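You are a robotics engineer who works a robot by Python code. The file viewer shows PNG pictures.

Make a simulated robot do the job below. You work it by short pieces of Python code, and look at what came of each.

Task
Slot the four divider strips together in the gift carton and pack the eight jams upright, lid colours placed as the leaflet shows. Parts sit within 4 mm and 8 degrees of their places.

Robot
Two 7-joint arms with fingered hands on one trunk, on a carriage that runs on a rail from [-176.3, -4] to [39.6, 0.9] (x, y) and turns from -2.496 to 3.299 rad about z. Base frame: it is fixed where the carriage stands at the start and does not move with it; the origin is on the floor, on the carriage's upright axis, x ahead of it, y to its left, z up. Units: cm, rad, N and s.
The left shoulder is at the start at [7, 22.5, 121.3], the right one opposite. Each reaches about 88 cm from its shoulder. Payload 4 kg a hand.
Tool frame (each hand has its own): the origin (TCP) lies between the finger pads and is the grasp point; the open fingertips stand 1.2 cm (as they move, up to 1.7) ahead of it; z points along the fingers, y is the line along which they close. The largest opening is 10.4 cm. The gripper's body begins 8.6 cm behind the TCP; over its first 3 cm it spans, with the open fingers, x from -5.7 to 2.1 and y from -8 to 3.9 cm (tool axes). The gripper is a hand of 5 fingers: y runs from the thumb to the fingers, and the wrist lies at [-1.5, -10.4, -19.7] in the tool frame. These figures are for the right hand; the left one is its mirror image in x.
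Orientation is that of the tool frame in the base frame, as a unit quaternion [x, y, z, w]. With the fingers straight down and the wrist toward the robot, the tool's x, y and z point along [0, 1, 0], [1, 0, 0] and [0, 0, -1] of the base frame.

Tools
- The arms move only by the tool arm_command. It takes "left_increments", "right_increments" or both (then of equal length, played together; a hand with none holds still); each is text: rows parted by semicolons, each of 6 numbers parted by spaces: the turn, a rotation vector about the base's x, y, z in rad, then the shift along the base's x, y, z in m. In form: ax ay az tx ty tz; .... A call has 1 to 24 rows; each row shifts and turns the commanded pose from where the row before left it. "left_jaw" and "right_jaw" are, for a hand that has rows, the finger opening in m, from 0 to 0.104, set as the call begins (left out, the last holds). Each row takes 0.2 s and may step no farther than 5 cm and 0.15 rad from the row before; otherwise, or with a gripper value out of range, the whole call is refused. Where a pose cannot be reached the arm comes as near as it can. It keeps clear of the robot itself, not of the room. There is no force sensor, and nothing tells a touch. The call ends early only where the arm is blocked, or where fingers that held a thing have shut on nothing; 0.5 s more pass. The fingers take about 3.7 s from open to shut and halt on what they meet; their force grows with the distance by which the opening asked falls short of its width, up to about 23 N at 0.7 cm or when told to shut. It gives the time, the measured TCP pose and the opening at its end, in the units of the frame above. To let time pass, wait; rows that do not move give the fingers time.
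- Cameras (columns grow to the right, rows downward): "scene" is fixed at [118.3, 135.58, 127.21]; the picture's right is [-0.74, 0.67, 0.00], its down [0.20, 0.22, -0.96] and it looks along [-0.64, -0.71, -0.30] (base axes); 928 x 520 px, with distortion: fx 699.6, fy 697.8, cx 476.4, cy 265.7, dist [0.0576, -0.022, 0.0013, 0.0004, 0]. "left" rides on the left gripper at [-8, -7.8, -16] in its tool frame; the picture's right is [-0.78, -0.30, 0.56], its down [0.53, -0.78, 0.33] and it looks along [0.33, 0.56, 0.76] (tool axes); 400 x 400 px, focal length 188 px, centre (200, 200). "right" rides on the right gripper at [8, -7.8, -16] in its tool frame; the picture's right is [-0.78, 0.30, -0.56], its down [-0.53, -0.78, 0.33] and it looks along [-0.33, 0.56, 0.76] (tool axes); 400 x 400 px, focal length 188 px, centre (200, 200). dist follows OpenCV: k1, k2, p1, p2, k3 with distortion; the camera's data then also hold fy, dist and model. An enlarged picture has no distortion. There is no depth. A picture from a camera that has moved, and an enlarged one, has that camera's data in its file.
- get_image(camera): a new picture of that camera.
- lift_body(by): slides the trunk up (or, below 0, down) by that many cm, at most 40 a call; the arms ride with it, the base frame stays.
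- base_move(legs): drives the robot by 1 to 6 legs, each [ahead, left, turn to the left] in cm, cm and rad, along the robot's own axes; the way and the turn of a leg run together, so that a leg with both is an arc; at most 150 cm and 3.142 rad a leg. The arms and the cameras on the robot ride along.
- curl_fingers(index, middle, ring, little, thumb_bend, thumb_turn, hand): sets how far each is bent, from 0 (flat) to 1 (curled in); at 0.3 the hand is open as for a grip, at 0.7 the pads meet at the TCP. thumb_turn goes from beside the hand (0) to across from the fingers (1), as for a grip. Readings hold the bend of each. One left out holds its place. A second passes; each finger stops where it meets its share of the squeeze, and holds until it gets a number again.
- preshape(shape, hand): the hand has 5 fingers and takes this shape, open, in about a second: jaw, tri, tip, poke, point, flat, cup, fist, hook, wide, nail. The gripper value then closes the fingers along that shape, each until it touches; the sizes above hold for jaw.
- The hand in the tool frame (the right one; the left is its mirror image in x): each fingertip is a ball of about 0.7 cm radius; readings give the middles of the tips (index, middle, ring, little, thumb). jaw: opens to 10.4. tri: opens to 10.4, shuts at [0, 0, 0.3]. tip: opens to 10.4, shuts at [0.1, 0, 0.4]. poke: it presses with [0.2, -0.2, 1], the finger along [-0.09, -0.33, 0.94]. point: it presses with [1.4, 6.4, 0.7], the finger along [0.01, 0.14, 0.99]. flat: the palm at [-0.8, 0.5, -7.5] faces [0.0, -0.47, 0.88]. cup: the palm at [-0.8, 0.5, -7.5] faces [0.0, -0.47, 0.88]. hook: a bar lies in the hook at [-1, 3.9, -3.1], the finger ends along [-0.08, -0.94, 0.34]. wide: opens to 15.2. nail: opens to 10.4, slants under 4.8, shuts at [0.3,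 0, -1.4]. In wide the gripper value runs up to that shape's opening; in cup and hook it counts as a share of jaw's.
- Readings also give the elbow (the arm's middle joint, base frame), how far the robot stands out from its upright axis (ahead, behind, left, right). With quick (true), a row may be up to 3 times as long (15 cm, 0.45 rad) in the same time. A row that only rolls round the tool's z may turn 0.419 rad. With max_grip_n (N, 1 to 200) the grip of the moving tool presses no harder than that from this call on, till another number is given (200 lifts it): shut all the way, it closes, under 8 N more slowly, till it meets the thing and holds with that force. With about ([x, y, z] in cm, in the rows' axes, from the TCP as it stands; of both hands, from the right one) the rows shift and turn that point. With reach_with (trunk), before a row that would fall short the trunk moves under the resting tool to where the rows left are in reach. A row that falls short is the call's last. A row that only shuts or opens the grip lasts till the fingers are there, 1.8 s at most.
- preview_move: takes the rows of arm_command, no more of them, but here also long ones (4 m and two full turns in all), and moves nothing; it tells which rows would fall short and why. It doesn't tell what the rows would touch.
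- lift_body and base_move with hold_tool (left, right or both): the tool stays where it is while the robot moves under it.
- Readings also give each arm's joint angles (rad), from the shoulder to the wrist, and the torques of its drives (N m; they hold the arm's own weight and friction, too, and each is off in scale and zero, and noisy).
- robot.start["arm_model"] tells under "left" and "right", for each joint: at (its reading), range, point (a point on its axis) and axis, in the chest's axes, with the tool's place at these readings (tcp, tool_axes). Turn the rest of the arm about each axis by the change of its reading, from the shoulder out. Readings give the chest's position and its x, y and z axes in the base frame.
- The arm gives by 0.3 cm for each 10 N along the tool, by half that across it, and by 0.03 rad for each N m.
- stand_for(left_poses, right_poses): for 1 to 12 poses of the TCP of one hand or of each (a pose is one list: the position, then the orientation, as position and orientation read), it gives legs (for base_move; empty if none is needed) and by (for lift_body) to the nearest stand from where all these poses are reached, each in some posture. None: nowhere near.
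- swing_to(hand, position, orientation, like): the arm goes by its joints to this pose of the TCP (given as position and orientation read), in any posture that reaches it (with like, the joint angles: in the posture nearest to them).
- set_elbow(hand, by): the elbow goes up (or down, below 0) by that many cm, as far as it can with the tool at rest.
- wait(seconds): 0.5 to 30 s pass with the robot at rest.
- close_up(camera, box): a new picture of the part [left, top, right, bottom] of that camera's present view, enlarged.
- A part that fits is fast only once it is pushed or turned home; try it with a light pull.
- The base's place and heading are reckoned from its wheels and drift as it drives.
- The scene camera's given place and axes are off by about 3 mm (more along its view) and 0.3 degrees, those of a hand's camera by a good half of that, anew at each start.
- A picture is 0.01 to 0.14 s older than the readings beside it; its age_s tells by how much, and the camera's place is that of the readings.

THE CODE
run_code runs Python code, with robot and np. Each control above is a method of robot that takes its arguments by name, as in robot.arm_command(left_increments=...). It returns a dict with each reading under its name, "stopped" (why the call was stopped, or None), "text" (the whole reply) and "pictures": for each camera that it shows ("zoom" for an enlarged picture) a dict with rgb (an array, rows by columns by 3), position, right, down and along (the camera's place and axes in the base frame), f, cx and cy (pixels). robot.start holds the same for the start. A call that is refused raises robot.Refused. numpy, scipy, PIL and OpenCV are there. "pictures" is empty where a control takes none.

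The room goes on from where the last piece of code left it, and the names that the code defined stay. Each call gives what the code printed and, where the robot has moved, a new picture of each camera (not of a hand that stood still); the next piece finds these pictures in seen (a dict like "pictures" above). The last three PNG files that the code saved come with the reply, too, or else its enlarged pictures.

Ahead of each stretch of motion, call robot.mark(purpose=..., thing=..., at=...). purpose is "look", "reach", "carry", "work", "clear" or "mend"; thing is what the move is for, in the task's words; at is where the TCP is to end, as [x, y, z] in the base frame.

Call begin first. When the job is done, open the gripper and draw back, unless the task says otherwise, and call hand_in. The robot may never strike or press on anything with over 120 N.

Request:
begin()

```text
The code runs in /workdir/runs/start0.
t: 0.0
left_position: [38.8, 50.97, 113.65]
left_orientation: [0.708, 0.706, 0.0, 0.0]
left_gripper_width: 10.36
left_shape: jaw
left_bend: [0.3, 0.3, 0.3, 0.3, 0.3, 0.97]
left_fingertips: [[-0.54, 5.74, 0.26], [1.12, 5.87, 0.39], [2.74, 5.93, 0.02], [4.29, 5.62, -1.91], [0.13, -5.94, 0.28]]
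left_joint angles: [-0.323, 1.229, 1.028, 2.011, 1.41, -1.681, 0.141]
left_joint torques: [4.77, 13.53, 5.53, -0.8, -0.03, 0.87, -0.02]
left_elbow: [4.93, 55.35, 111.71]
right_position: [62.35, 5.87, 113.45]
right_orientation: [0.707, 0.707, 0.0, 0.001]
right_gripper_width: 10.36
right_shape: jaw
right_bend: [0.3, 0.3, 0.3, 0.3, 0.3, 0.97]
right_fingertips: [[0.62, 5.77, 0.33], [-1.13, 5.9, 0.41], [-2.81, 5.94, 0.02], [-4.4, 5.77, -1.9], [-0.03, -5.91, 0.12]]
right_joint angles: [1.689, 0.124, -1.374, 1.375, -2.107, 1.58, -1.946]
right_joint torques: [21.96, 0.99, 7.11, -1.64, -0.81, -0.04, -0.02]
right_elbow: [40.91, -24.84, 125.45]
trunk travel left (down, up): [-70.8, 23.2]
robot x, y, heading: [0.3, -0.08, -0.002]
stands out: [69.8, 198.6, 61.2, 31.6]
chest position: [-0.04, 0.01, 121.36]
chest axes: [[1.0, 0.0, 0.0], [0.0, 1.0, 0.0], [0.0, 0.0, 1.0]]
at 0 s; pictures: scene, right, left
```

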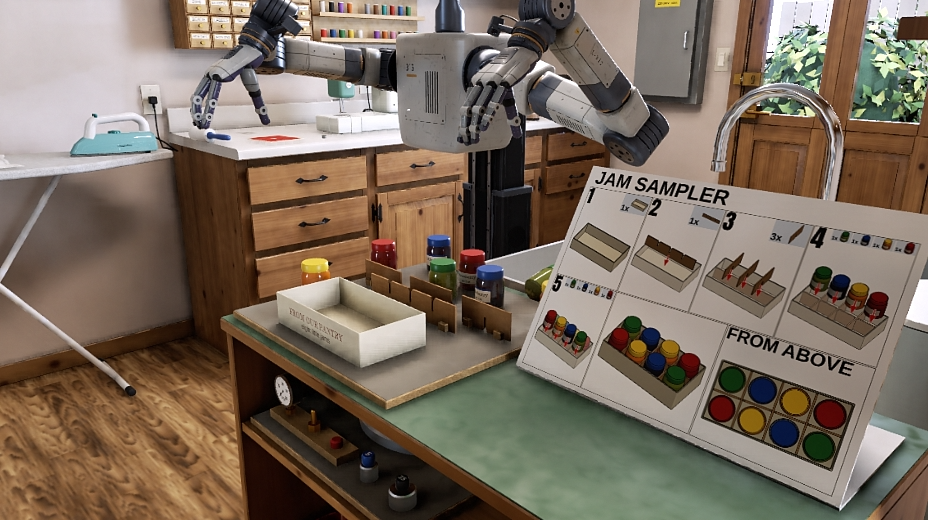

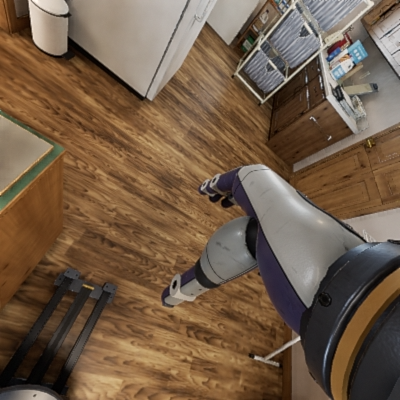

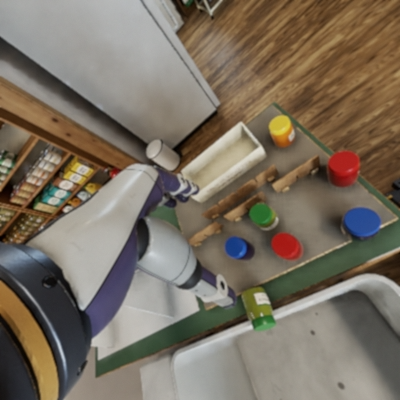

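```python
from PIL import Image
import json
print(robot.start.keys())
print(robot.start['arm_model'])
for k,v in robot.start['pictures'].items():
    print(k,{a:b for a,b in v.items() if a!='rgb'})
def zoom(cam,box,name):
    r=robot.close_up(camera=cam,box=box)
    p=r['pictures']['zoom']
    Image.fromarray(np.asarray(p['rgb']).astype(np.uint8)).save(name+'.png')
    print(name,p['rgb'].shape,{a:b for a,b in p.items() if a!='rgb'})
    return p
z1=zoom('scene',[510,150,928,520],'z1')
z2=zoom('scene',[220,210,580,420],'z2')
z3=zoom('left',[160,90,400,340],'z3')
```

```text
dict_keys(['stopped', 'text', 't', 'left_position', 'left_orientation', 'left_gripper_width', 'left_shape', 'left_bend', 'left_fingertips', 'left_joint angles', 'left_joint torques', 'left_elbow', 'right_position', 'right_orientation', 'right_gripper_width', 'right_shape', 'right_bend', 'right_fingertips', 'right_joint angles', 'right_joint torques', 'right_elbow', 'trunk travel left (down, up)', 'robot x, y, heading', 'stands out', 'chest position', 'chest axes', 'pictures', 'arm_model'])
{'left': {'at': [-0.32254, 1.22871, 1.02748, 2.0101, 1.41058, -1.67988, 0.1412], 'range': [[-1.15192, 2.96706], [-0.40143, 2.56563], [-2.56563, 2.56563], [0.03491, 2.51327], [-2.86234, 2.86234], [-2.00713, 2.00713], [-3.00197, 3.00197]], 'point': [[7.0, 15.5, 0.0], [7.0, 22.5, 0.0], [5.91, 32.11, -3.24], [4.88, 55.1, -9.61], [12.69, 55.61, -2.72], [28.37, 52.55, 12.06], [31.68, 52.55, 7.66]], 'axis': [[0.0, -1.0, 0.0], [0.9484, 0.0, -0.3169], [0.1063, -0.9421, 0.3181], [0.6575, -0.1734, -0.7333], [-0.7203, 0.1408, -0.6792], [-0.1133, -0.9899, -0.0851], [-0.6018, 0.0003, 0.7987]], 'slides': [False, False, False, False, False, False, False], 'tcp': [38.81, 51.04, -7.67], 'tool_axes': [[0.0009, 1.0, 0.0004], [1.0, -0.0009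, -0.0001], [-0.0001, 0.0004, -1.0]]}, 'right': {'at': [1.68913, 0.12462, -1.37375, 1.37584, -2.10696, 1.57987, -1.94552], 'range': [[-1.15192, 2.96706], [-0.40143, 2.56563], [-2.56563, 2.56563], [0.03491, 2.51327], [-2.86234, 2.86234], [-2.00713, 2.00713], [-3.00197, 3.00197]], 'point': [[7.0, -15.5, 0.0], [7.0, -22.5, 0.0], [17.05, -23.77, 1.2], [40.69, -24.78, 4.4], [45.53, -15.88, 6.88], [51.78, 4.37, 11.83], [55.09, 4.37, 7.44]], 'axis': [[0.0, -1.0, 0.0], [0.1181, 0.0, -0.993], [0.9853, -0.1244, 0.1172], [-0.14, -0.1943, 0.9709], [0.2871, 0.9305, 0.2276], [-0.7431, 0.3663, -0.5601], [0.6018, -0.0001, -0.7986]], 'slides': [False, False, False, False, False, False, False], 'tcp': [62.22, 5.87, -7.89], 'tool_axes': [[0.0003, 1.0, 0.0001], [1.0, -0.0003, 0.0], [0.0, 0.0001, -1.0]]}}
scene {'position': array([118.3 , 135.58, 127.21]), 'right': array([-0.7422,  0.6702,  0.    ]), 'down': array([ 0.1984,  0.2197, -0.9552]), 'along': array([-0.6402, -0.7089, -0.2961]), 'f': 699.6, 'cx': 476.4, 'cy': 265.7, 'fy': 697.8, 'dist': array([ 0.0576, -0.022 ,  0.0013,  0.0004,  0.    ]), 'model': 'radial', 'age_s': 0.121}
right {'position': array([ 54.53,  13.92, 129.44]), 'right': array([ 0.2983, -0.7758,  0.5559]), 'down': array([-0.7765, -0.536 , -0.3313]), 'along': array([ 0.555 , -0.3329, -0.7624]), 'f': 188.2, 'cx': 200.0, 'cy': 200.0, 'age_s': 0.128}
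left {'position': array([ 31.02,  43.06, 129.57]), 'right': array([-0.2963, -0.7761, -0.5566]), 'down': array([-0.7767,  0.535 , -0.3325]), 'along': array([ 0.5559,  0.3338, -0.7613]), 'f': 188.2, 'cx': 200.0, 'cy': 200.0, 'age_s': 0.094}
z1 (518, 928, 3) {'position': array([118.3 , 135.58, 127.21]), 'right': array([-0.7422,  0.6702,  0.    ]), 'down': array([ 0.1984,  0.2197, -0.9552]), 'along': array([-0.6402, -0.7089, -0.2961]), 'f': 983.8, 'cx': 261.3, 'cy': 162.9, 'age_s': 0.121}
z2 (518, 928, 3) {'position': array([118.3 , 135.58, 127.21]), 'right': array([-0.7422,  0.6702,  0.    ]), 'down': array([ 0.1984,  0.2197, -0.9552]), 'along': array([-0.6402, -0.7089, -0.2961]), 'f': 1727.9, 'cx': 650.6, 'cy': 137.7, 'age_s': 0.121}
z3 (400, 400, 3) {'position': array([ 31.02,  43.06, 129.57]), 'right': array([-0.2963, -0.7761, -0.5566]), 'down': array([-0.7767,  0.535 , -0.3325]), 'along': array([ 0.5559,  0.3338, -0.7613]), 'f': 301.2, 'cx': 80.0, 'cy': 176.0, 'age_s': 0.094}
at 0 s; pictures: z1.png, z2.png, z3.png
```

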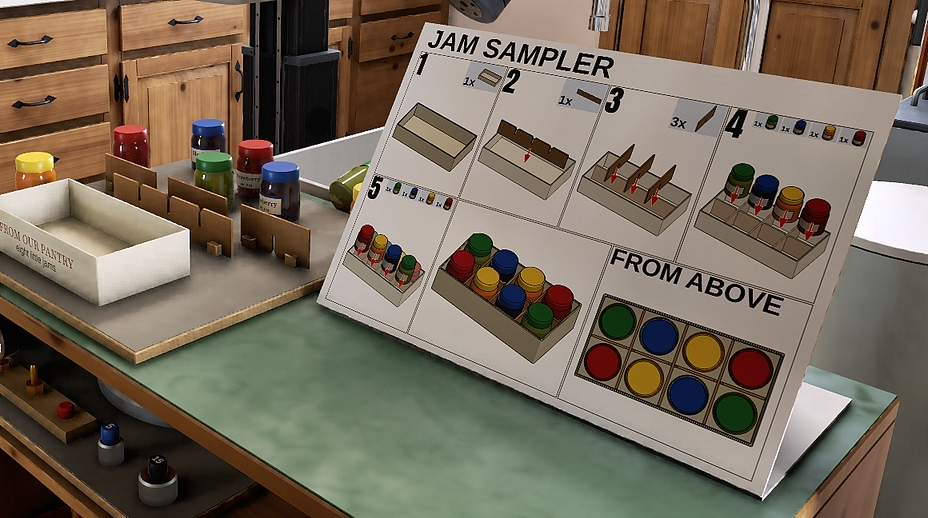

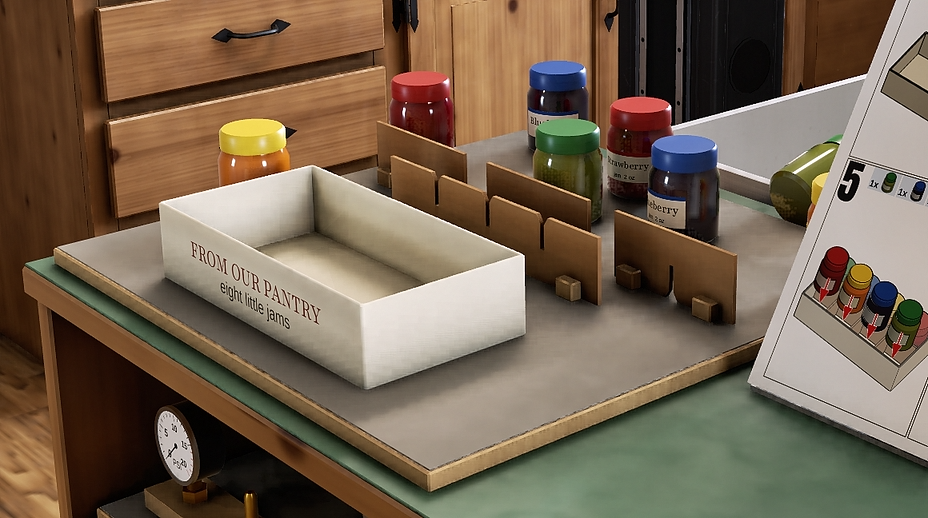

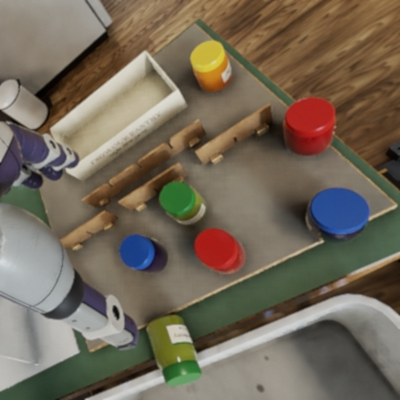

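```python
z4=zoom('scene',[440,230,600,320],'z4')
z5=zoom('left',[190,250,300,360],'z5')
z6=zoom('scene',[700,320,880,480],'z6')
Image.fromarray(z5['rgb']).resize((1000,1000),Image.BICUBIC).save('z5.png')
```

```text
z4 (518, 928, 3) {'position': array([118.3 , 135.58, 127.21]), 'right': array([-0.7422,  0.6702,  0.    ]), 'down': array([ 0.1984,  0.2197, -0.9552]), 'along': array([-0.6402, -0.7089, -0.2961]), 'f': 4022.9, 'cx': 213.9, 'cy': 205.7, 'age_s': 0.121}
z5 (400, 400, 3) {'position': array([ 31.02,  43.06, 129.57]), 'right': array([-0.2963, -0.7761, -0.5566]), 'down': array([-0.7767,  0.535 , -0.3325]), 'along': array([ 0.5559,  0.3338, -0.7613]), 'f': 684.5, 'cx': 36.4, 'cy': -181.8, 'age_s': 0.094}
z6 (518, 928, 3) {'position': array([118.3 , 135.58, 127.21]), 'right': array([-0.7422,  0.6702,  0.    ]), 'down': array([ 0.1984,  0.2197, -0.9552]), 'along': array([-0.6402, -0.7089, -0.2961]), 'f': 2280.2, 'cx': -542.7, 'cy': -173.5, 'age_s': 0.121}
at 0 s; pictures: z4.png, z6.png, z5.png
```

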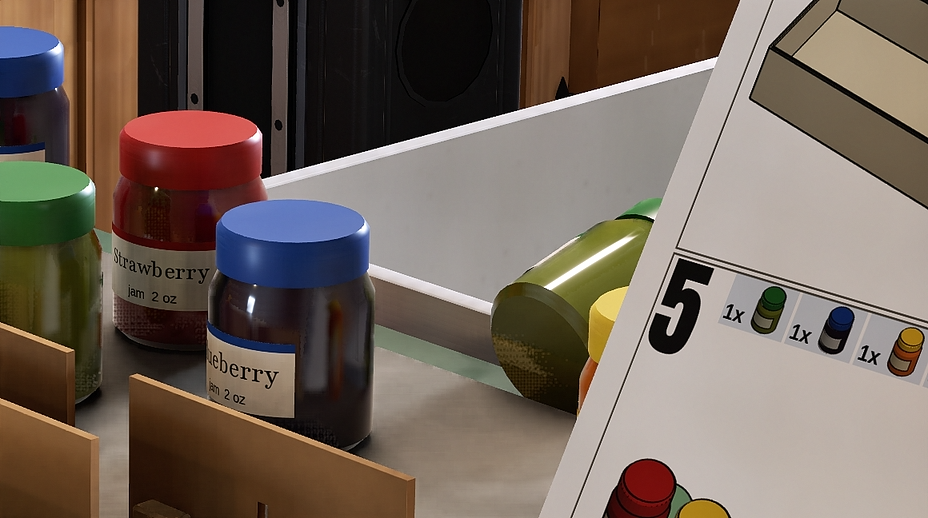

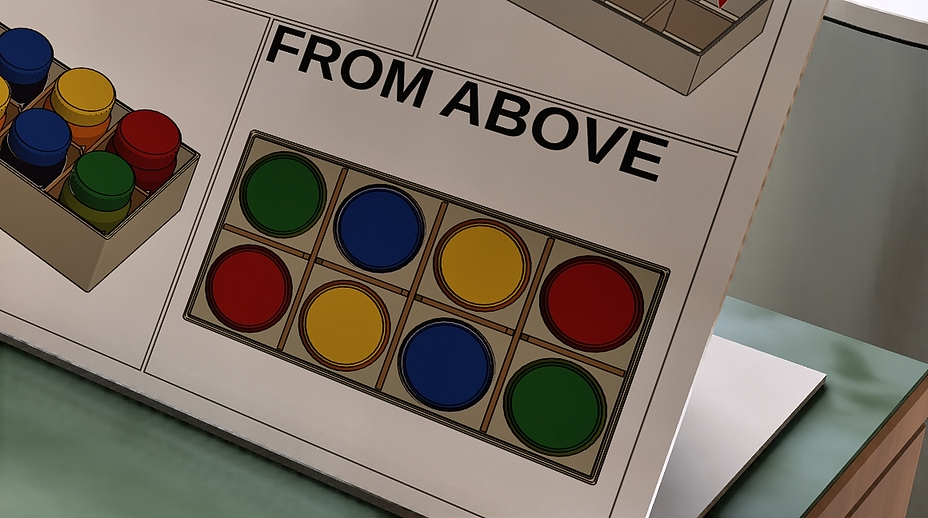

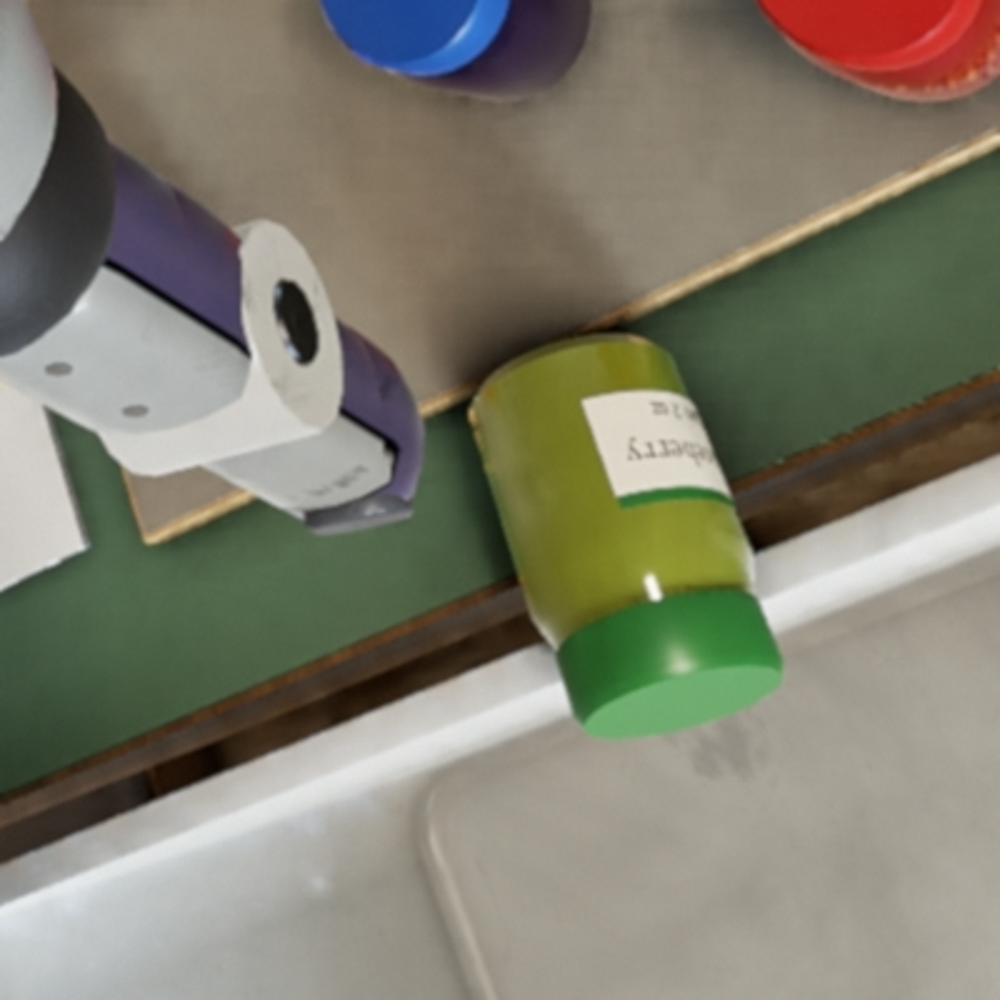

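```python
import cv2
from scipy.spatial.transform import Rotation as Rot
Z={}
def zoom(cam,box,name,scale=None,quiet=True):
    r=robot.close_up(camera=cam,box=box)
    p=r['pictures']['zoom']
    Z[name]=p
    im=Image.fromarray(np.asarray(p['rgb']).astype(np.uint8))
    if scale is None: scale = 1 if cam=='scene' else 2.5
    p['scale']=scale
    if scale!=1: im=im.resize((int(im.width*scale),int(im.height*scale)),Image.BICUBIC)
    im.save(name+'.png')
    if not quiet: print(name,p['rgb'].shape,{a:b for a,b in p.items() if a!='rgb'})
    return p
def ray(p,u,v,scaled=True):
    s=p.get('scale',1) if scaled else 1
    u=u/s; v=v/s
    x=(u-p['cx'])/p['f']; y=(v-p['cy'])/p.get('fy',p['f'])
    if 'dist' in p:
        K=np.array([[p['f'],0,p['cx']],[0,p['fy'],p['cy']],[0,0,1]])
        x,y=cv2.undistortPoints(np.array([[[u,v]]],float),K,np.array(p['dist']))[0,0]
    d=x*np.array(p['right'])+y*np.array(p['down'])+np.array(p['along'])
    return np.array(p['position'],float),d/np.linalg.norm(d)
def proj(p,P,scaled=True):
    s=p.get('scale',1) if scaled else 1
    P=np.atleast_2d(np.array(P,float))-p['position']
    z=P@p['along']; x=P@p['right']/z; y=P@p['down']/z
    if 'dist' in p:
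        k1,k2,p1,p2,k3=p['dist']; r2=x*x+y*y; f=1+k1*r2+k2*r2*r2+k3*r2**3
        x,y=x*f+2*p1*x*y+p2*(r2+2*x*x), y*f+p1*(r2+2*y*y)+2*p2*x*y
    return np.stack([x*p['f']+p['cx'],y*p.get('fy',p['f'])+p['cy']],1)*s
def tri(*obs):
    A=np.zeros((3,3));b=np.zeros(3);R=[]
    for p,u,v in obs:
        o,d=ray(p,u,v); M=np.eye(3)-np.outer(d,d); A+=M;b+=M@o;R.append((o,M))
    X=np.linalg.solve(A,b)
    return X,[round(float(np.linalg.norm(M@(X-o))),2) for o,M in R]
def onz(p,u,v,z):
    o,d=ray(p,u,v); return o+d*(z-o[2])/d[2]
np.set_printoptions(precision=3,suppress=True,linewidth=150)
zoom('scene',[265,265,445,375],'sA')
zoom('left',[175,115,275,215],'lA')
zoom('scene',[355,245,525,350],'sB')
```

```text
at 0 s; pictures: sA.png, lA.png, sB.png
```

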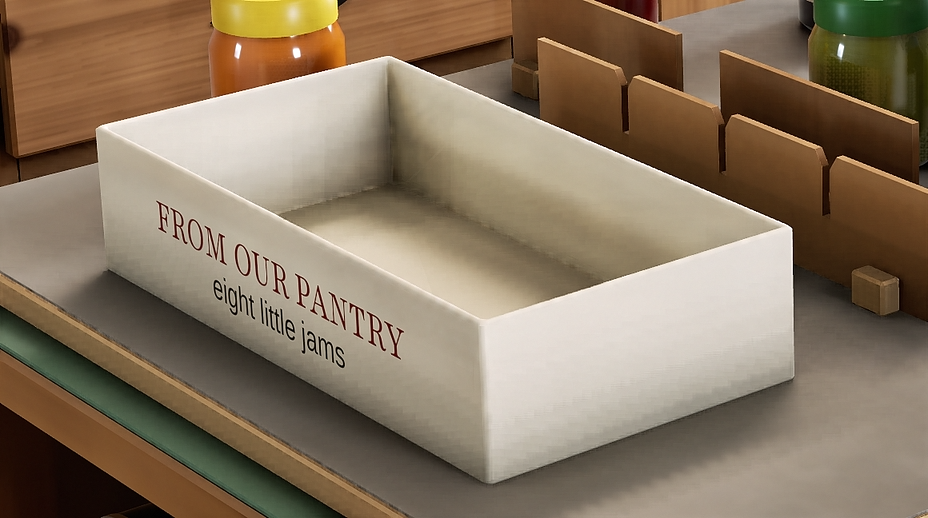

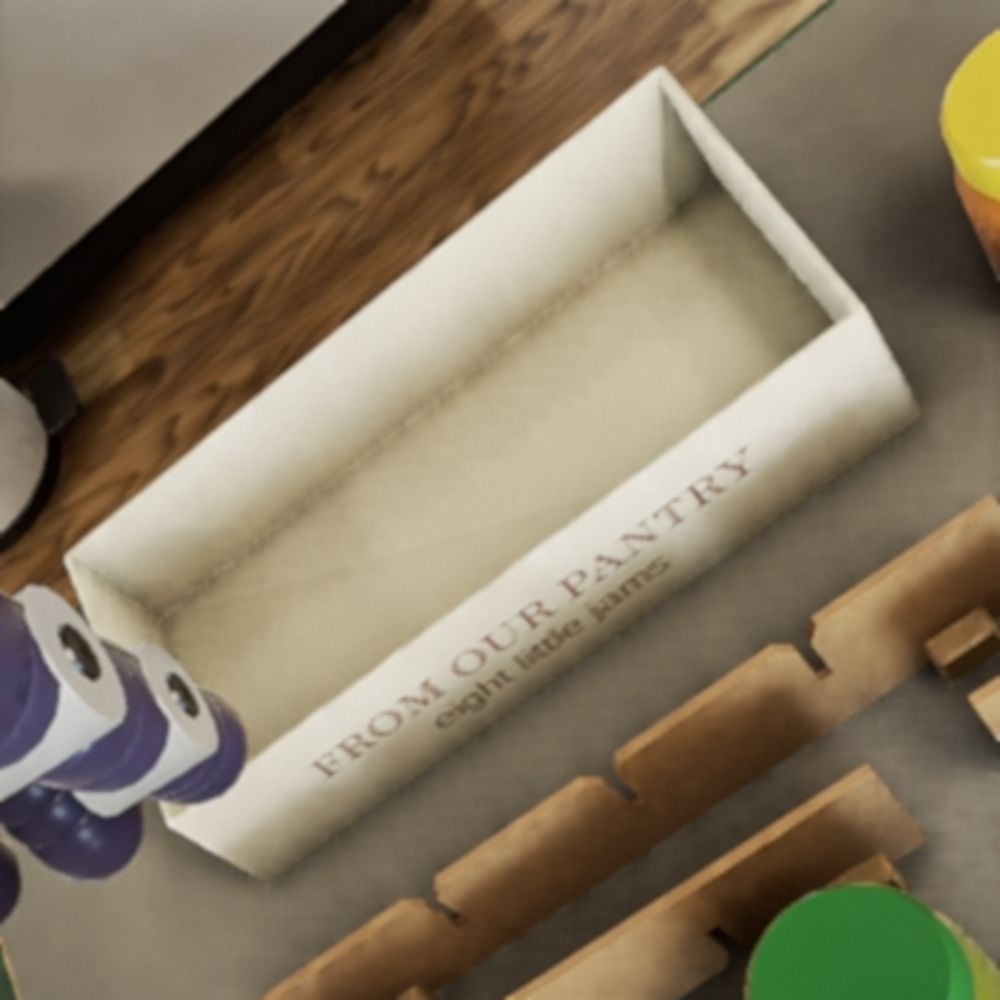

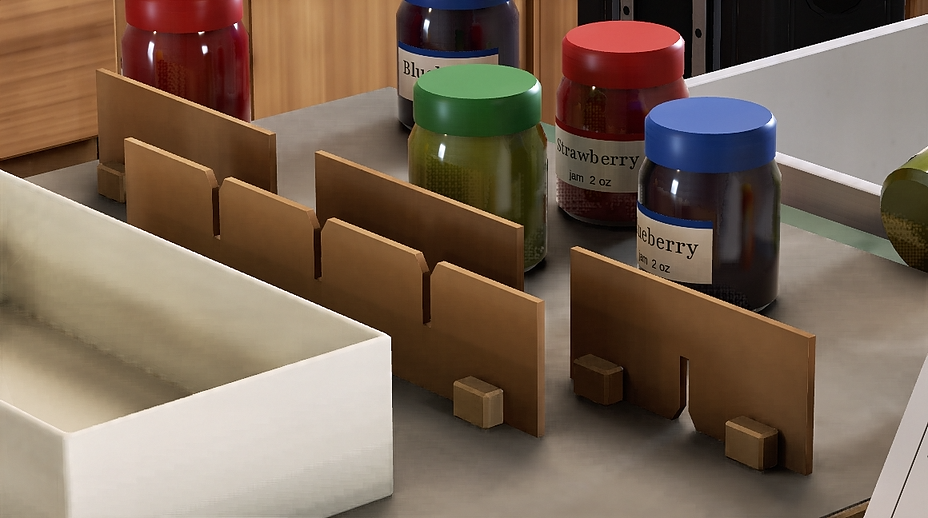

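```python
sA,lA,sB=Z['sA'],Z['lA'],Z['sB']
for n,s,l in [('A',(96,127),(662,66)),('B',(389,55),(866,309)),('C',(793,227),(168,826)),('D',(484,323),(65,558)),('Cb',(794,378),(265,882))]:
    print(n,tri((sA,*s),(lA,*l)))
zoom('left',[180,145,330,265],'lB')
zoom('left',[255,100,395,250],'lC')
zoom('scene',[290,225,520,330],'sC')
```

```text
A (array([72.933, 39.947, 91.458]), [0.17, 0.17])
B (array([61.789, 39.669, 91.471]), [0.11, 0.11])
C (array([61.317, 61.834, 91.322]), [0.1, 0.1])
D (array([72.394, 62.08 , 91.338]), [0.17, 0.17])
Cb (array([61.378, 61.833, 86.39 ]), [0.13, 0.13])
at 0 s; pictures: lB.png, lC.png, sC.png
```

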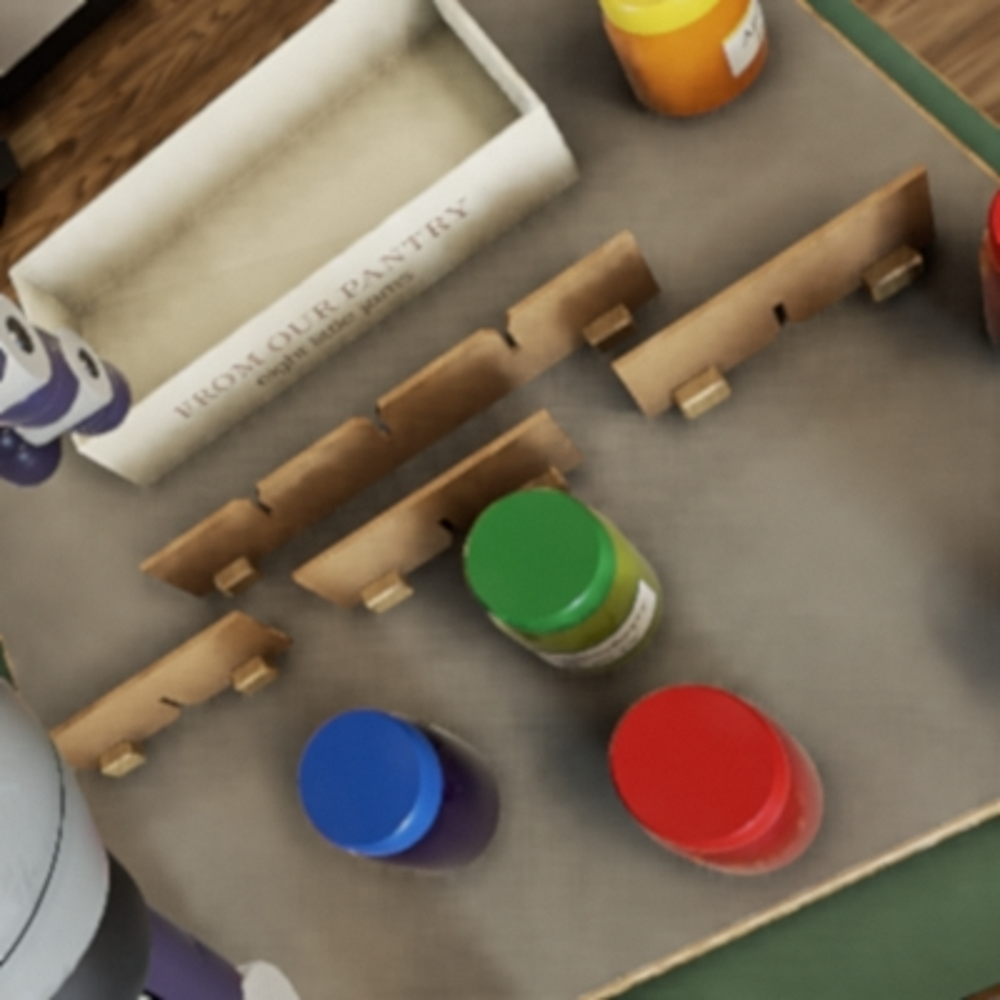

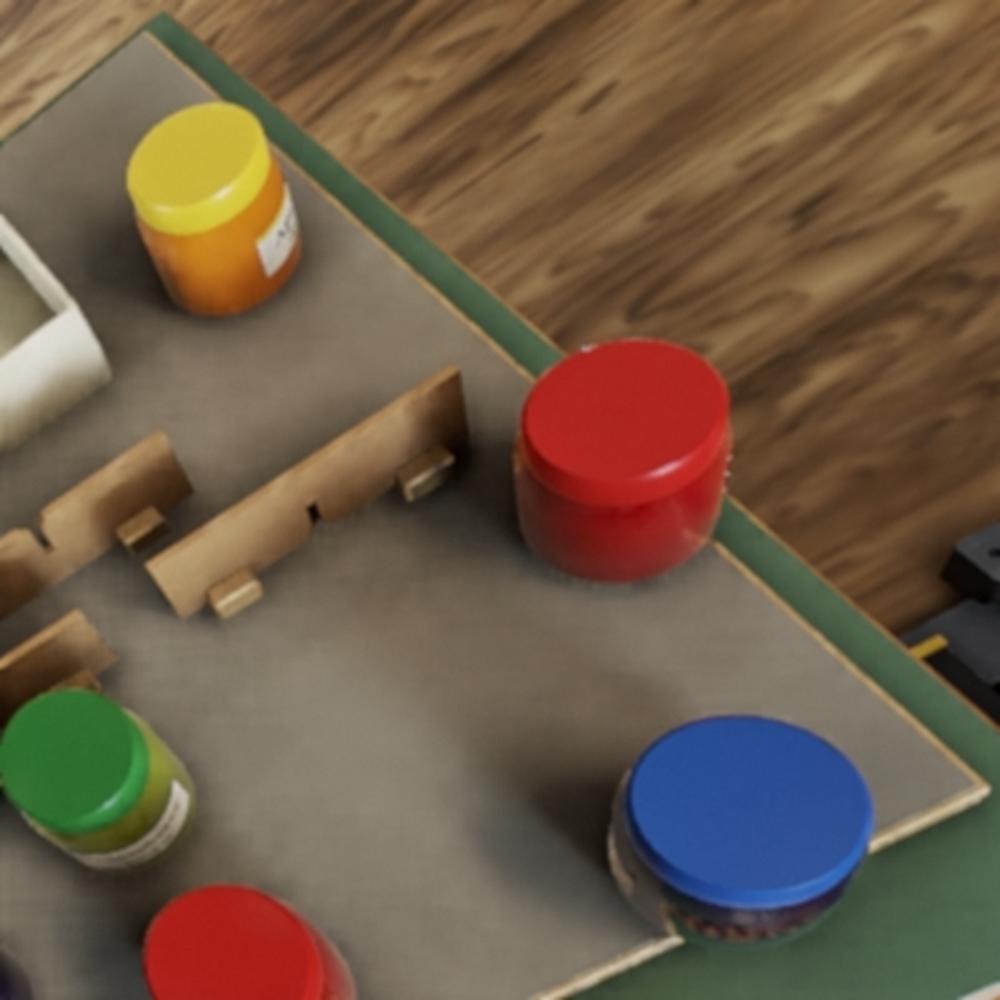

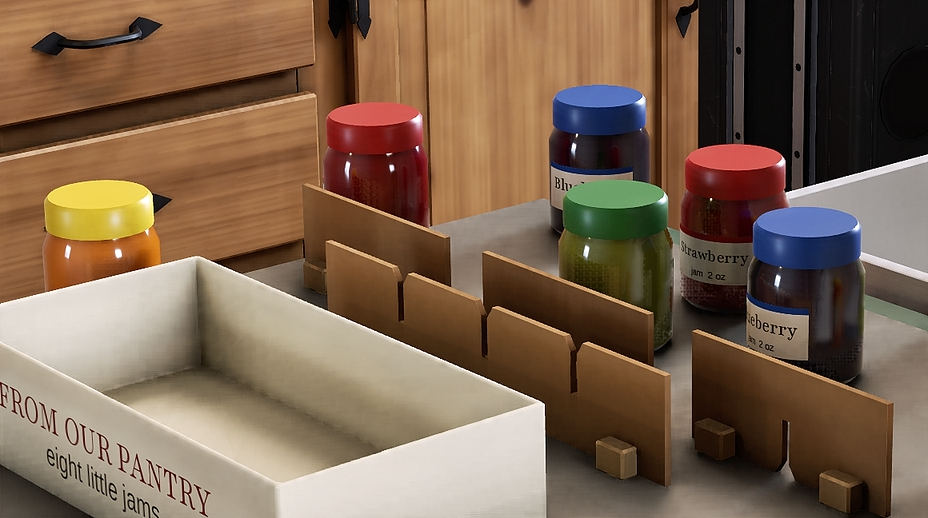

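```python
lB,lC,sC=Z['lB'],Z['lC'],Z['sC']
for n,s,l in [('L0',(128,138),(627,233)),('L1',(541,301),(142,567)),('S1a',(100,68),(922,168)),('S1b',(274,133),(613,364)),('S2a',(319,150),(544,410)),('S2b',(521,226),(293,574)),('S3a',(574,247),(238,612)),('S3b',(811,334),(50,735)),('S3bb',(809,473),(80,772)),('L1b',(540,437),(200,597))]:
    print(n,tri((sB,*s),(lB,*l)))
for n,s,p,l in [('Y',(99,193),lC,(195,154)),('R1',(374,114),lC,(626,408)),('B1',(599,96),lC,(750,805)),('G1',(616,193),lB,(533,553)),('R2',(735,157),lB,(692,761)),('B2',(807,221),lB,(360,779))]:
    print(n,tri((sC,*s),(p,*l)))
zoom('scene',[505,250,575,320],'sD')
zoom('left',[225,275,295,345],'lD')
zoom('left',[80,220,280,400],'lE')
```

```text
L0 (array([55.717, 39.994, 90.881]), [0.1, 0.1])
L1 (array([55.207, 61.232, 90.716]), [0.07, 0.07])
S1a (array([51.864, 32.456, 90.945]), [0.1, 0.1])
S1b (array([51.685, 42.787, 90.909]), [0.0, 0.0])
S2a (array([51.633, 45.353, 90.886]), [0.03, 0.03])
S2b (array([51.393, 55.702, 90.786]), [0.02, 0.02])
S3a (array([51.31 , 58.227, 90.719]), [0.04, 0.04])
S3b (array([50.927, 67.887, 90.443]), [0.34, 0.34])
S3bb (array([51.193, 69.025, 86.467]), [0.27, 0.27])
L1b (array([55.216, 61.23 , 86.288]), [0.13, 0.13])
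Y (array([62.939, 33.997, 93.059]), [0.12, 0.12])
R1 (array([47.075, 30.926, 92.986]), [0.05, 0.05])
B1 (array([37.192, 35.09 , 92.915]), [0.03, 0.03])
G1 (array([46.596, 47.752, 92.904]), [0.02, 0.02])
R2 (array([39.188, 46.898, 92.854]), [0.0, 0.0])
B2 (array([43.09 , 55.737, 92.803]), [0.06, 0.06])
at 0 s; pictures: sD.png, lD.png, lE.png
```

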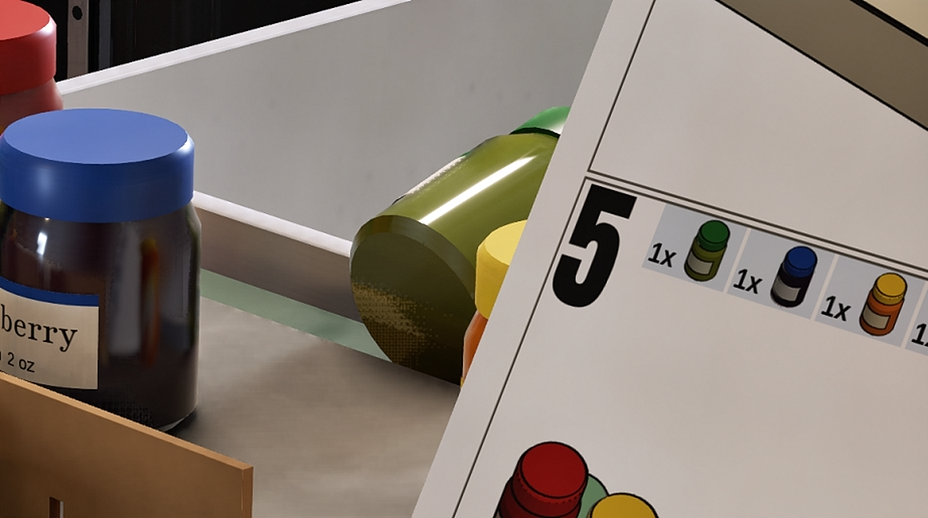

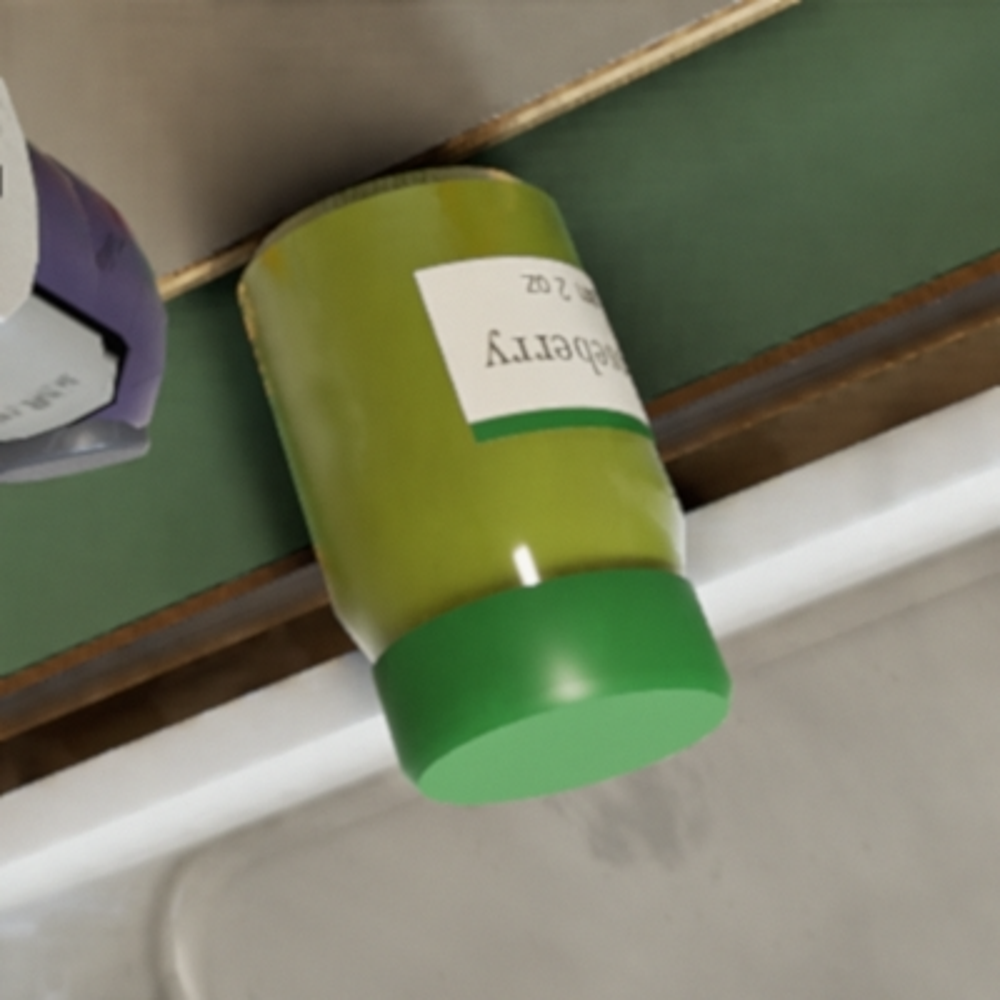

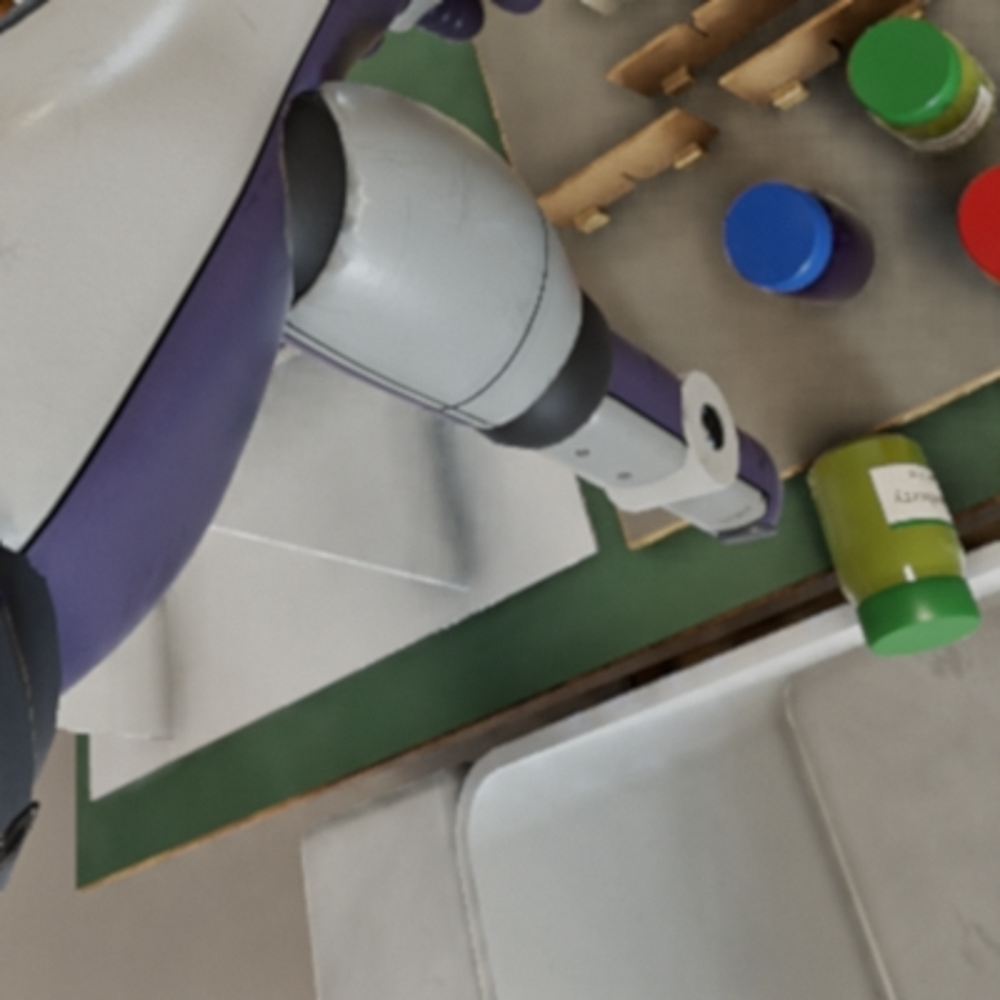

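```python
S0=robot.start['pictures']['scene']; L0=robot.start['pictures']['left']; R0=robot.start['pictures']['right']
lD,lE,sD=Z['lD'],Z['lE'],Z['sD']
print('board corners',onz(z2,54,249,86.35),onz(z2,429,472,86.35),onz(lC,146,32,86.35),onz(lC,988,786,86.35),onz(lE,630,545,86.35))
print('board bottom',tri((z2,54,249),(lC,146,32)), 'table corner',tri((z2,22,265),(lC,163,12)))
zt=85.2
print('table',onz(lE,80,888,zt),onz(z1,897,394,zt),onz(lD,0,680,zt),onz(lD,1000,255,zt))
print('leaflet foot',onz(z1,317,302,zt),onz(z1,762,499,zt),onz(z1,851,399,zt),onz(lE,597,551,zt),onz(lE,92,799,zt))
zoom('scene',[420,285,480,340],'sE')
zoom('scene',[455,285,520,345],'sF')
zoom('scene',[560,160,928,370],'sG')
```

```text
board corners [75.894 29.765 86.35 ] [75.254 71.657 86.35 ] [75.847 30.546 86.35 ] [36.351 29.502 86.35 ] [35.323 70.589 86.35 ]
board bottom (array([76.015, 30.432, 86.431]), [0.2, 0.2]) table corner (array([77.649, 29.032, 85.27 ]), [0.28, 0.28])
table [ 30.259 116.324  85.2  ] [ 31.68  117.482  85.2  ] [31.468 67.491 85.2  ] [31.873 50.637 85.2  ]
leaflet foot [54.561 73.232 85.2  ] [ 54.17  115.821  85.2  ] [ 35.336 115.232  85.2  ] [35.771 73.261 85.2  ] [ 34.393 115.113  85.2  ]
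at 0 s; pictures: sE.png, sF.png, sG.png
```

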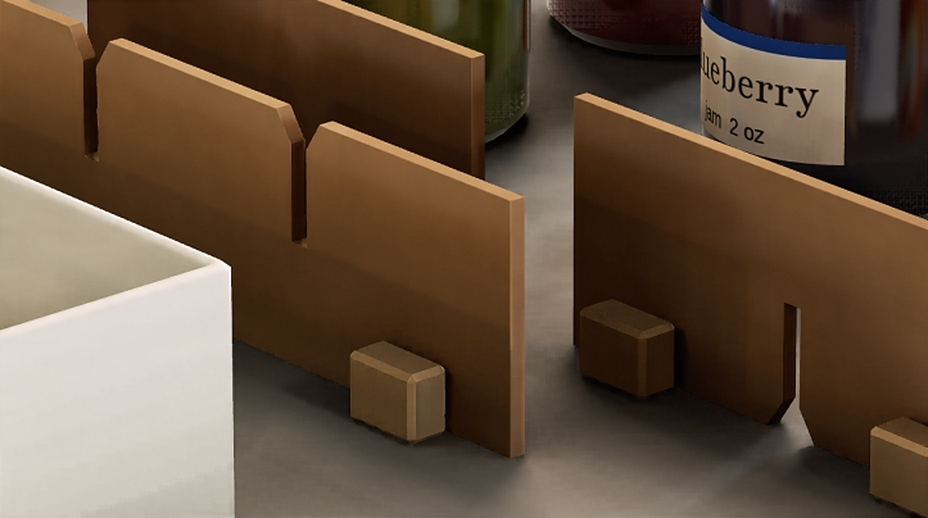

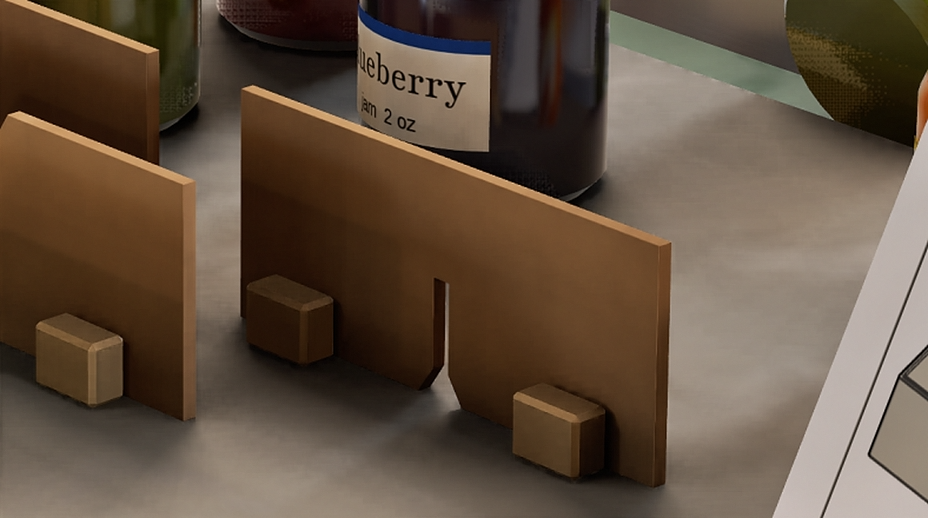

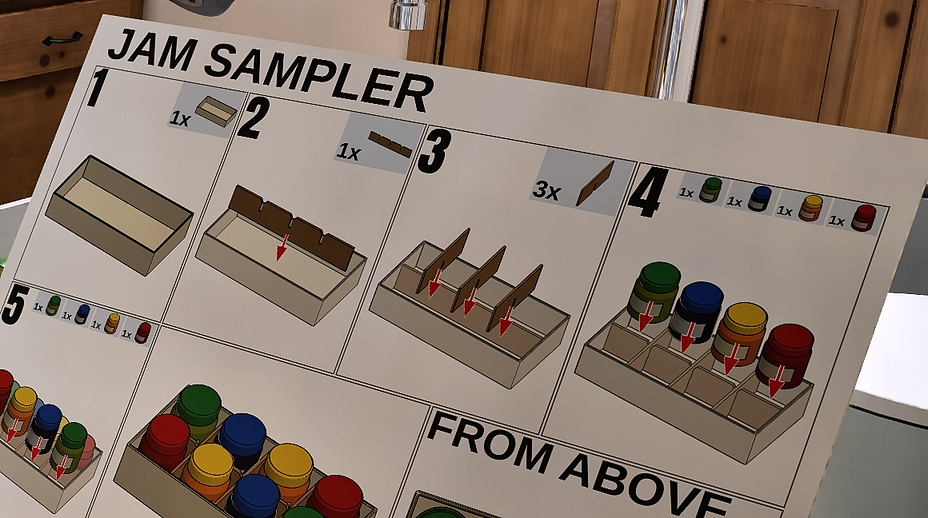

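```python
sE,sF,sG=Z['sE'],Z['sF'],Z['sG']
def onplane(p,u,v,P0,n):
    o,d=ray(p,u,v); n=np.array(n,float); return o+d*((np.array(P0)-o)@n)/(d@n)
print('leaflet top',onplane(sG,103,15,[0,73.1,0],[0,1,0]))
print('faucet?', [onplane(S0,716,168,[0,y,0],[0,1,0]) for y in (60,70,80)], [onplane(S0,830,195,[0,y,0],[0,1,0]) for y in (70,80,90)])
a=onz(sE,511,200,90.8);b=onz(sE,524,196,90.8);print('thick',a,b,np.linalg.norm(a-b))
a=onz(sF,659,246,90.8);b=onz(sF,671,242,90.8);print('thick',a,b,np.linalg.norm(a-b))
c=onz(sF,242,89,90.8);print(c,np.linalg.norm(c-a))
n=np.cross(c-a,[0,0,1]);n/=np.linalg.norm(n)
for uv in [(434,278),(449,284),(433,367),(448,374),(419,389),(461,408),(654,487),(241,317)]:
    print(uv,onplane(sF,*uv,a,n))
a=onz(sE,511,200,90.8)
for uv in [(321,127),(306,148),(306,247),(292,240),(291,142),(276,108),(111,43),(97,64),(83,59),(69,26),(511,458)]:
    print(uv,onplane(sE,*uv,a,n))
# jar size, B2 in z4
P=np.array([43.09,55.737,92.8]); d=P-z4['position']; d[2]=0; d/=np.linalg.norm(d)
for uv in [(216,240),(370,240),(207,330),(376,330),(216,268),(370,268),(293,220),(371,425)]:
    q=onplane(z4,*uv,P,d); print(uv,q,np.linalg.norm((q-P)[:2]))
print('Y2 left edge of lid top',onz(sD,477,249,92.7))
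```

```text
leaflet top [ 39.535  73.1   111.309]
faucet? [array([-17.622,  60.   , 103.108]), array([  0.362,  70.   , 106.297]), array([ 18.346,  80.   , 109.486])] [array([-51.954,  70.   ,  94.106]), array([-25.993,  80.   ,  99.154]), array([ -0.032,  90.   , 104.202])]
thick [55.538 61.355 90.8  ] [55.27  61.356 90.8  ] 0.26793839972135247
thick [51.579 68.929 90.8  ] [51.3   68.932 90.8  ] 0.27881271182255124
[51.642 58.4   90.8  ] 10.529278442053593
(434, 278) [51.612 63.444 88.639]
(449, 284) [51.609 63.826 88.638]
(433, 367) [51.612 63.427 86.966]
(448, 374) [51.609 63.81  86.95 ]
(419, 389) [51.614 63.069 86.442]
(461, 408) [51.607 64.145 86.413]
(654, 487) [51.579 68.898 86.439]
(241, 317) [51.642 58.331 86.4  ]
(321, 127) [55.566 56.637 90.757]
(306, 148) [55.569 56.239 90.287]
(306, 247) [55.569 56.188 88.551]
(292, 240) [55.571 55.825 88.571]
(291, 142) [55.571 55.851 90.286]
(276, 108) [55.573 55.476 90.776]
(111, 43) [55.6   51.059 90.765]
(97, 64) [55.602 50.65  90.286]
(83, 59) [55.604 50.261 90.274]
(69, 26) [55.607 49.893 90.771]
(511, 458) [55.538 61.294 86.406]
(216, 240) [44.724 54.198 92.173] 2.244491559244221
(370, 240) [41.517 57.219 92.202] 2.1612446358764563
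(207, 330) [44.912 54.02  89.447] 2.5035666734435362
(376, 330) [41.368 57.359 89.483] 2.3651966746722093
(216, 268) [44.724 54.198 91.33 ] 2.244356021826859
(370, 268) [41.51  57.226 91.36 ] 2.1709209658865034
(293, 220) [43.122 55.707 92.787] 0.044185701034243983
(371, 425) [41.449 57.283 86.568] 2.2549613654748675
Y2 left edge of lid top [42.468 66.609 92.7  ]
at 0 s; pictures: none, as the robot has not moved
```

```python
from scipy.optimize import least_squares
from PIL import ImageDraw
def circ(C,a,r,n=72):
    a=np.array(a,float);a/=np.linalg.norm(a); u=np.cross(a,[0.3,0.9,0.1]);u/=np.linalg.norm(u);v=np.cross(a,u)
    t=np.linspace(0,2*np.pi,n+1); return np.array(C)+r*(np.outer(np.cos(t),u)+np.outer(np.sin(t),v))
def dcirc(p,C,a,r,pts):
    q=proj(p,circ(C,a,r,360)); out=[]
    k=np.linalg.norm(np.array(C)-p['position'])/p['f']/p.get('scale',1)
    for pt in pts:
        out.append(cv2.pointPolygonTest(q.astype(np.float32),(float(pt[0]),float(pt[1])),True)*k)
    return out
def axv(az,el): return np.array([np.cos(el)*np.cos(az),np.cos(el)*np.sin(az),np.sin(el)])
def res(x):
    B=x[:3];a=axv(x[3],x[4])
    r=dcirc(lD,B+6.55*a,a,2.05,[(418,782),(450,745),(520,712),(620,690),(700,690),(728,706),(690,748),(600,784),(500,803),(445,802)])
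    r+=dcirc(sD,B+0.25*a,a,2.43,[(350,270),(358,232),(390,213),(430,222),(470,262),(360,312),(385,355)])
    r+=dcirc(lD,B+0.25*a,a,2.43,[(250,270),(320,215),(420,183),(500,178)])
    r+=dcirc(lD,B+5.1*a,a,2.2,[(378,660),(450,610),(550,577),(650,568)])
    return r
s=least_squares(res,[35.5,60,87.5,np.pi,0.4],diff_step=1e-4);print(s.x,np.degrees(s.x[3:]),np.round(s.fun,2))
GB=s.x[:3];Ga=axv(*s.x[3:]);print(GB+6.55*Ga)
for z in (86,87,88): print('rim',z,onz(lD,0,800,z),onz(lD,0,900,z),onz(lD,1000,390,z),onz(lD,1000,500,z),onz(sD,200,192,z),onz(sD,350,243,z),onz(sD,350,256,z))
AM=robot.start['arm_model']
def fk(q,hand='left',chest=None):
    m=AM[hand]; Rm=np.eye(3); t=np.zeros(3); pts=[]
    for i in range(7):
        p=np.array(m['point'][i]); a=np.array(m['axis'][i]); a=a/np.linalg.norm(a)
        pts.append(Rm@p+t)
        Ri=Rot.from_rotvec(a*(q[i]-m['at'][i])).as_matrix()
        t=Rm@(p-Ri@p)+t; Rm=Rm@Ri
    P=Rm@np.array(m['tcp'])+t; T=Rm@np.array(m['tool_axes']).T
    pts=np.array(pts)
    if chest is not None:
        c,h=np.array(chest[:3]),chest[3]; Rc=Rot.from_euler('z',h).as_matrix()
        return Rc@P+c,Rc@T,pts@Rc.T+c
    return P,T,pts
print(fk(robot.start['left_joint angles'],'left',[0,0,121.36,0]))
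zoom('scene',[420,0,680,175],'sH')
zoom('scene',[170,0,350,140],'sI')
```

```text
[34.792 57.853 87.207  3.156  0.273] [180.827  15.615] [-0.05 -0.16 -0.2  -0.16 -0.08  0.04  0.05  0.03  0.04  0.05  0.04  0.03 -0.05 -0.12 -0.01  0.01 -0.03  0.11  0.07  0.07  0.08  0.14  0.14  0.11
  0.12]
[28.484 57.762 88.97 ]
rim 86 [30.038 67.692 86.   ] [28.883 68.214 86.   ] [30.457 51.356 86.   ] [29.344 52.036 86.   ] [29.664 45.329 86.   ] [29.753 50.777 86.   ] [30.478 51.48  86.   ]
rim 87 [30.061 67.127 87.   ] [28.932 67.636 87.   ] [30.47  51.165 87.   ] [29.382 51.83  87.   ] [31.815 47.519 87.   ] [31.902 52.835 87.   ] [32.609 53.521 87.   ]
rim 88 [30.083 66.562 88.   ] [28.981 67.059 88.   ] [30.483 50.975 88.   ] [29.421 51.624 88.   ] [33.966 49.709 88.   ] [34.051 54.892 88.   ] [34.74  55.562 88.   ]
(array([ 38.785,  51.038, 113.692]), array([[ 0.001,  1.   , -0.001],
       [ 1.   , -0.001,  0.002],
       [ 0.002, -0.001, -1.   ]]), array([[  7.   ,  15.5  , 121.36 ],
       [  7.   ,  22.5  , 121.36 ],
       [  5.909,  32.111, 118.123],
       [  4.878,  55.103, 111.761],
       [ 12.687,  55.602, 118.653],
       [ 28.362,  52.519, 133.433],
       [ 31.669,  52.525, 129.03 ]]))
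at 0 s; pictures: sH.png, sI.png
```

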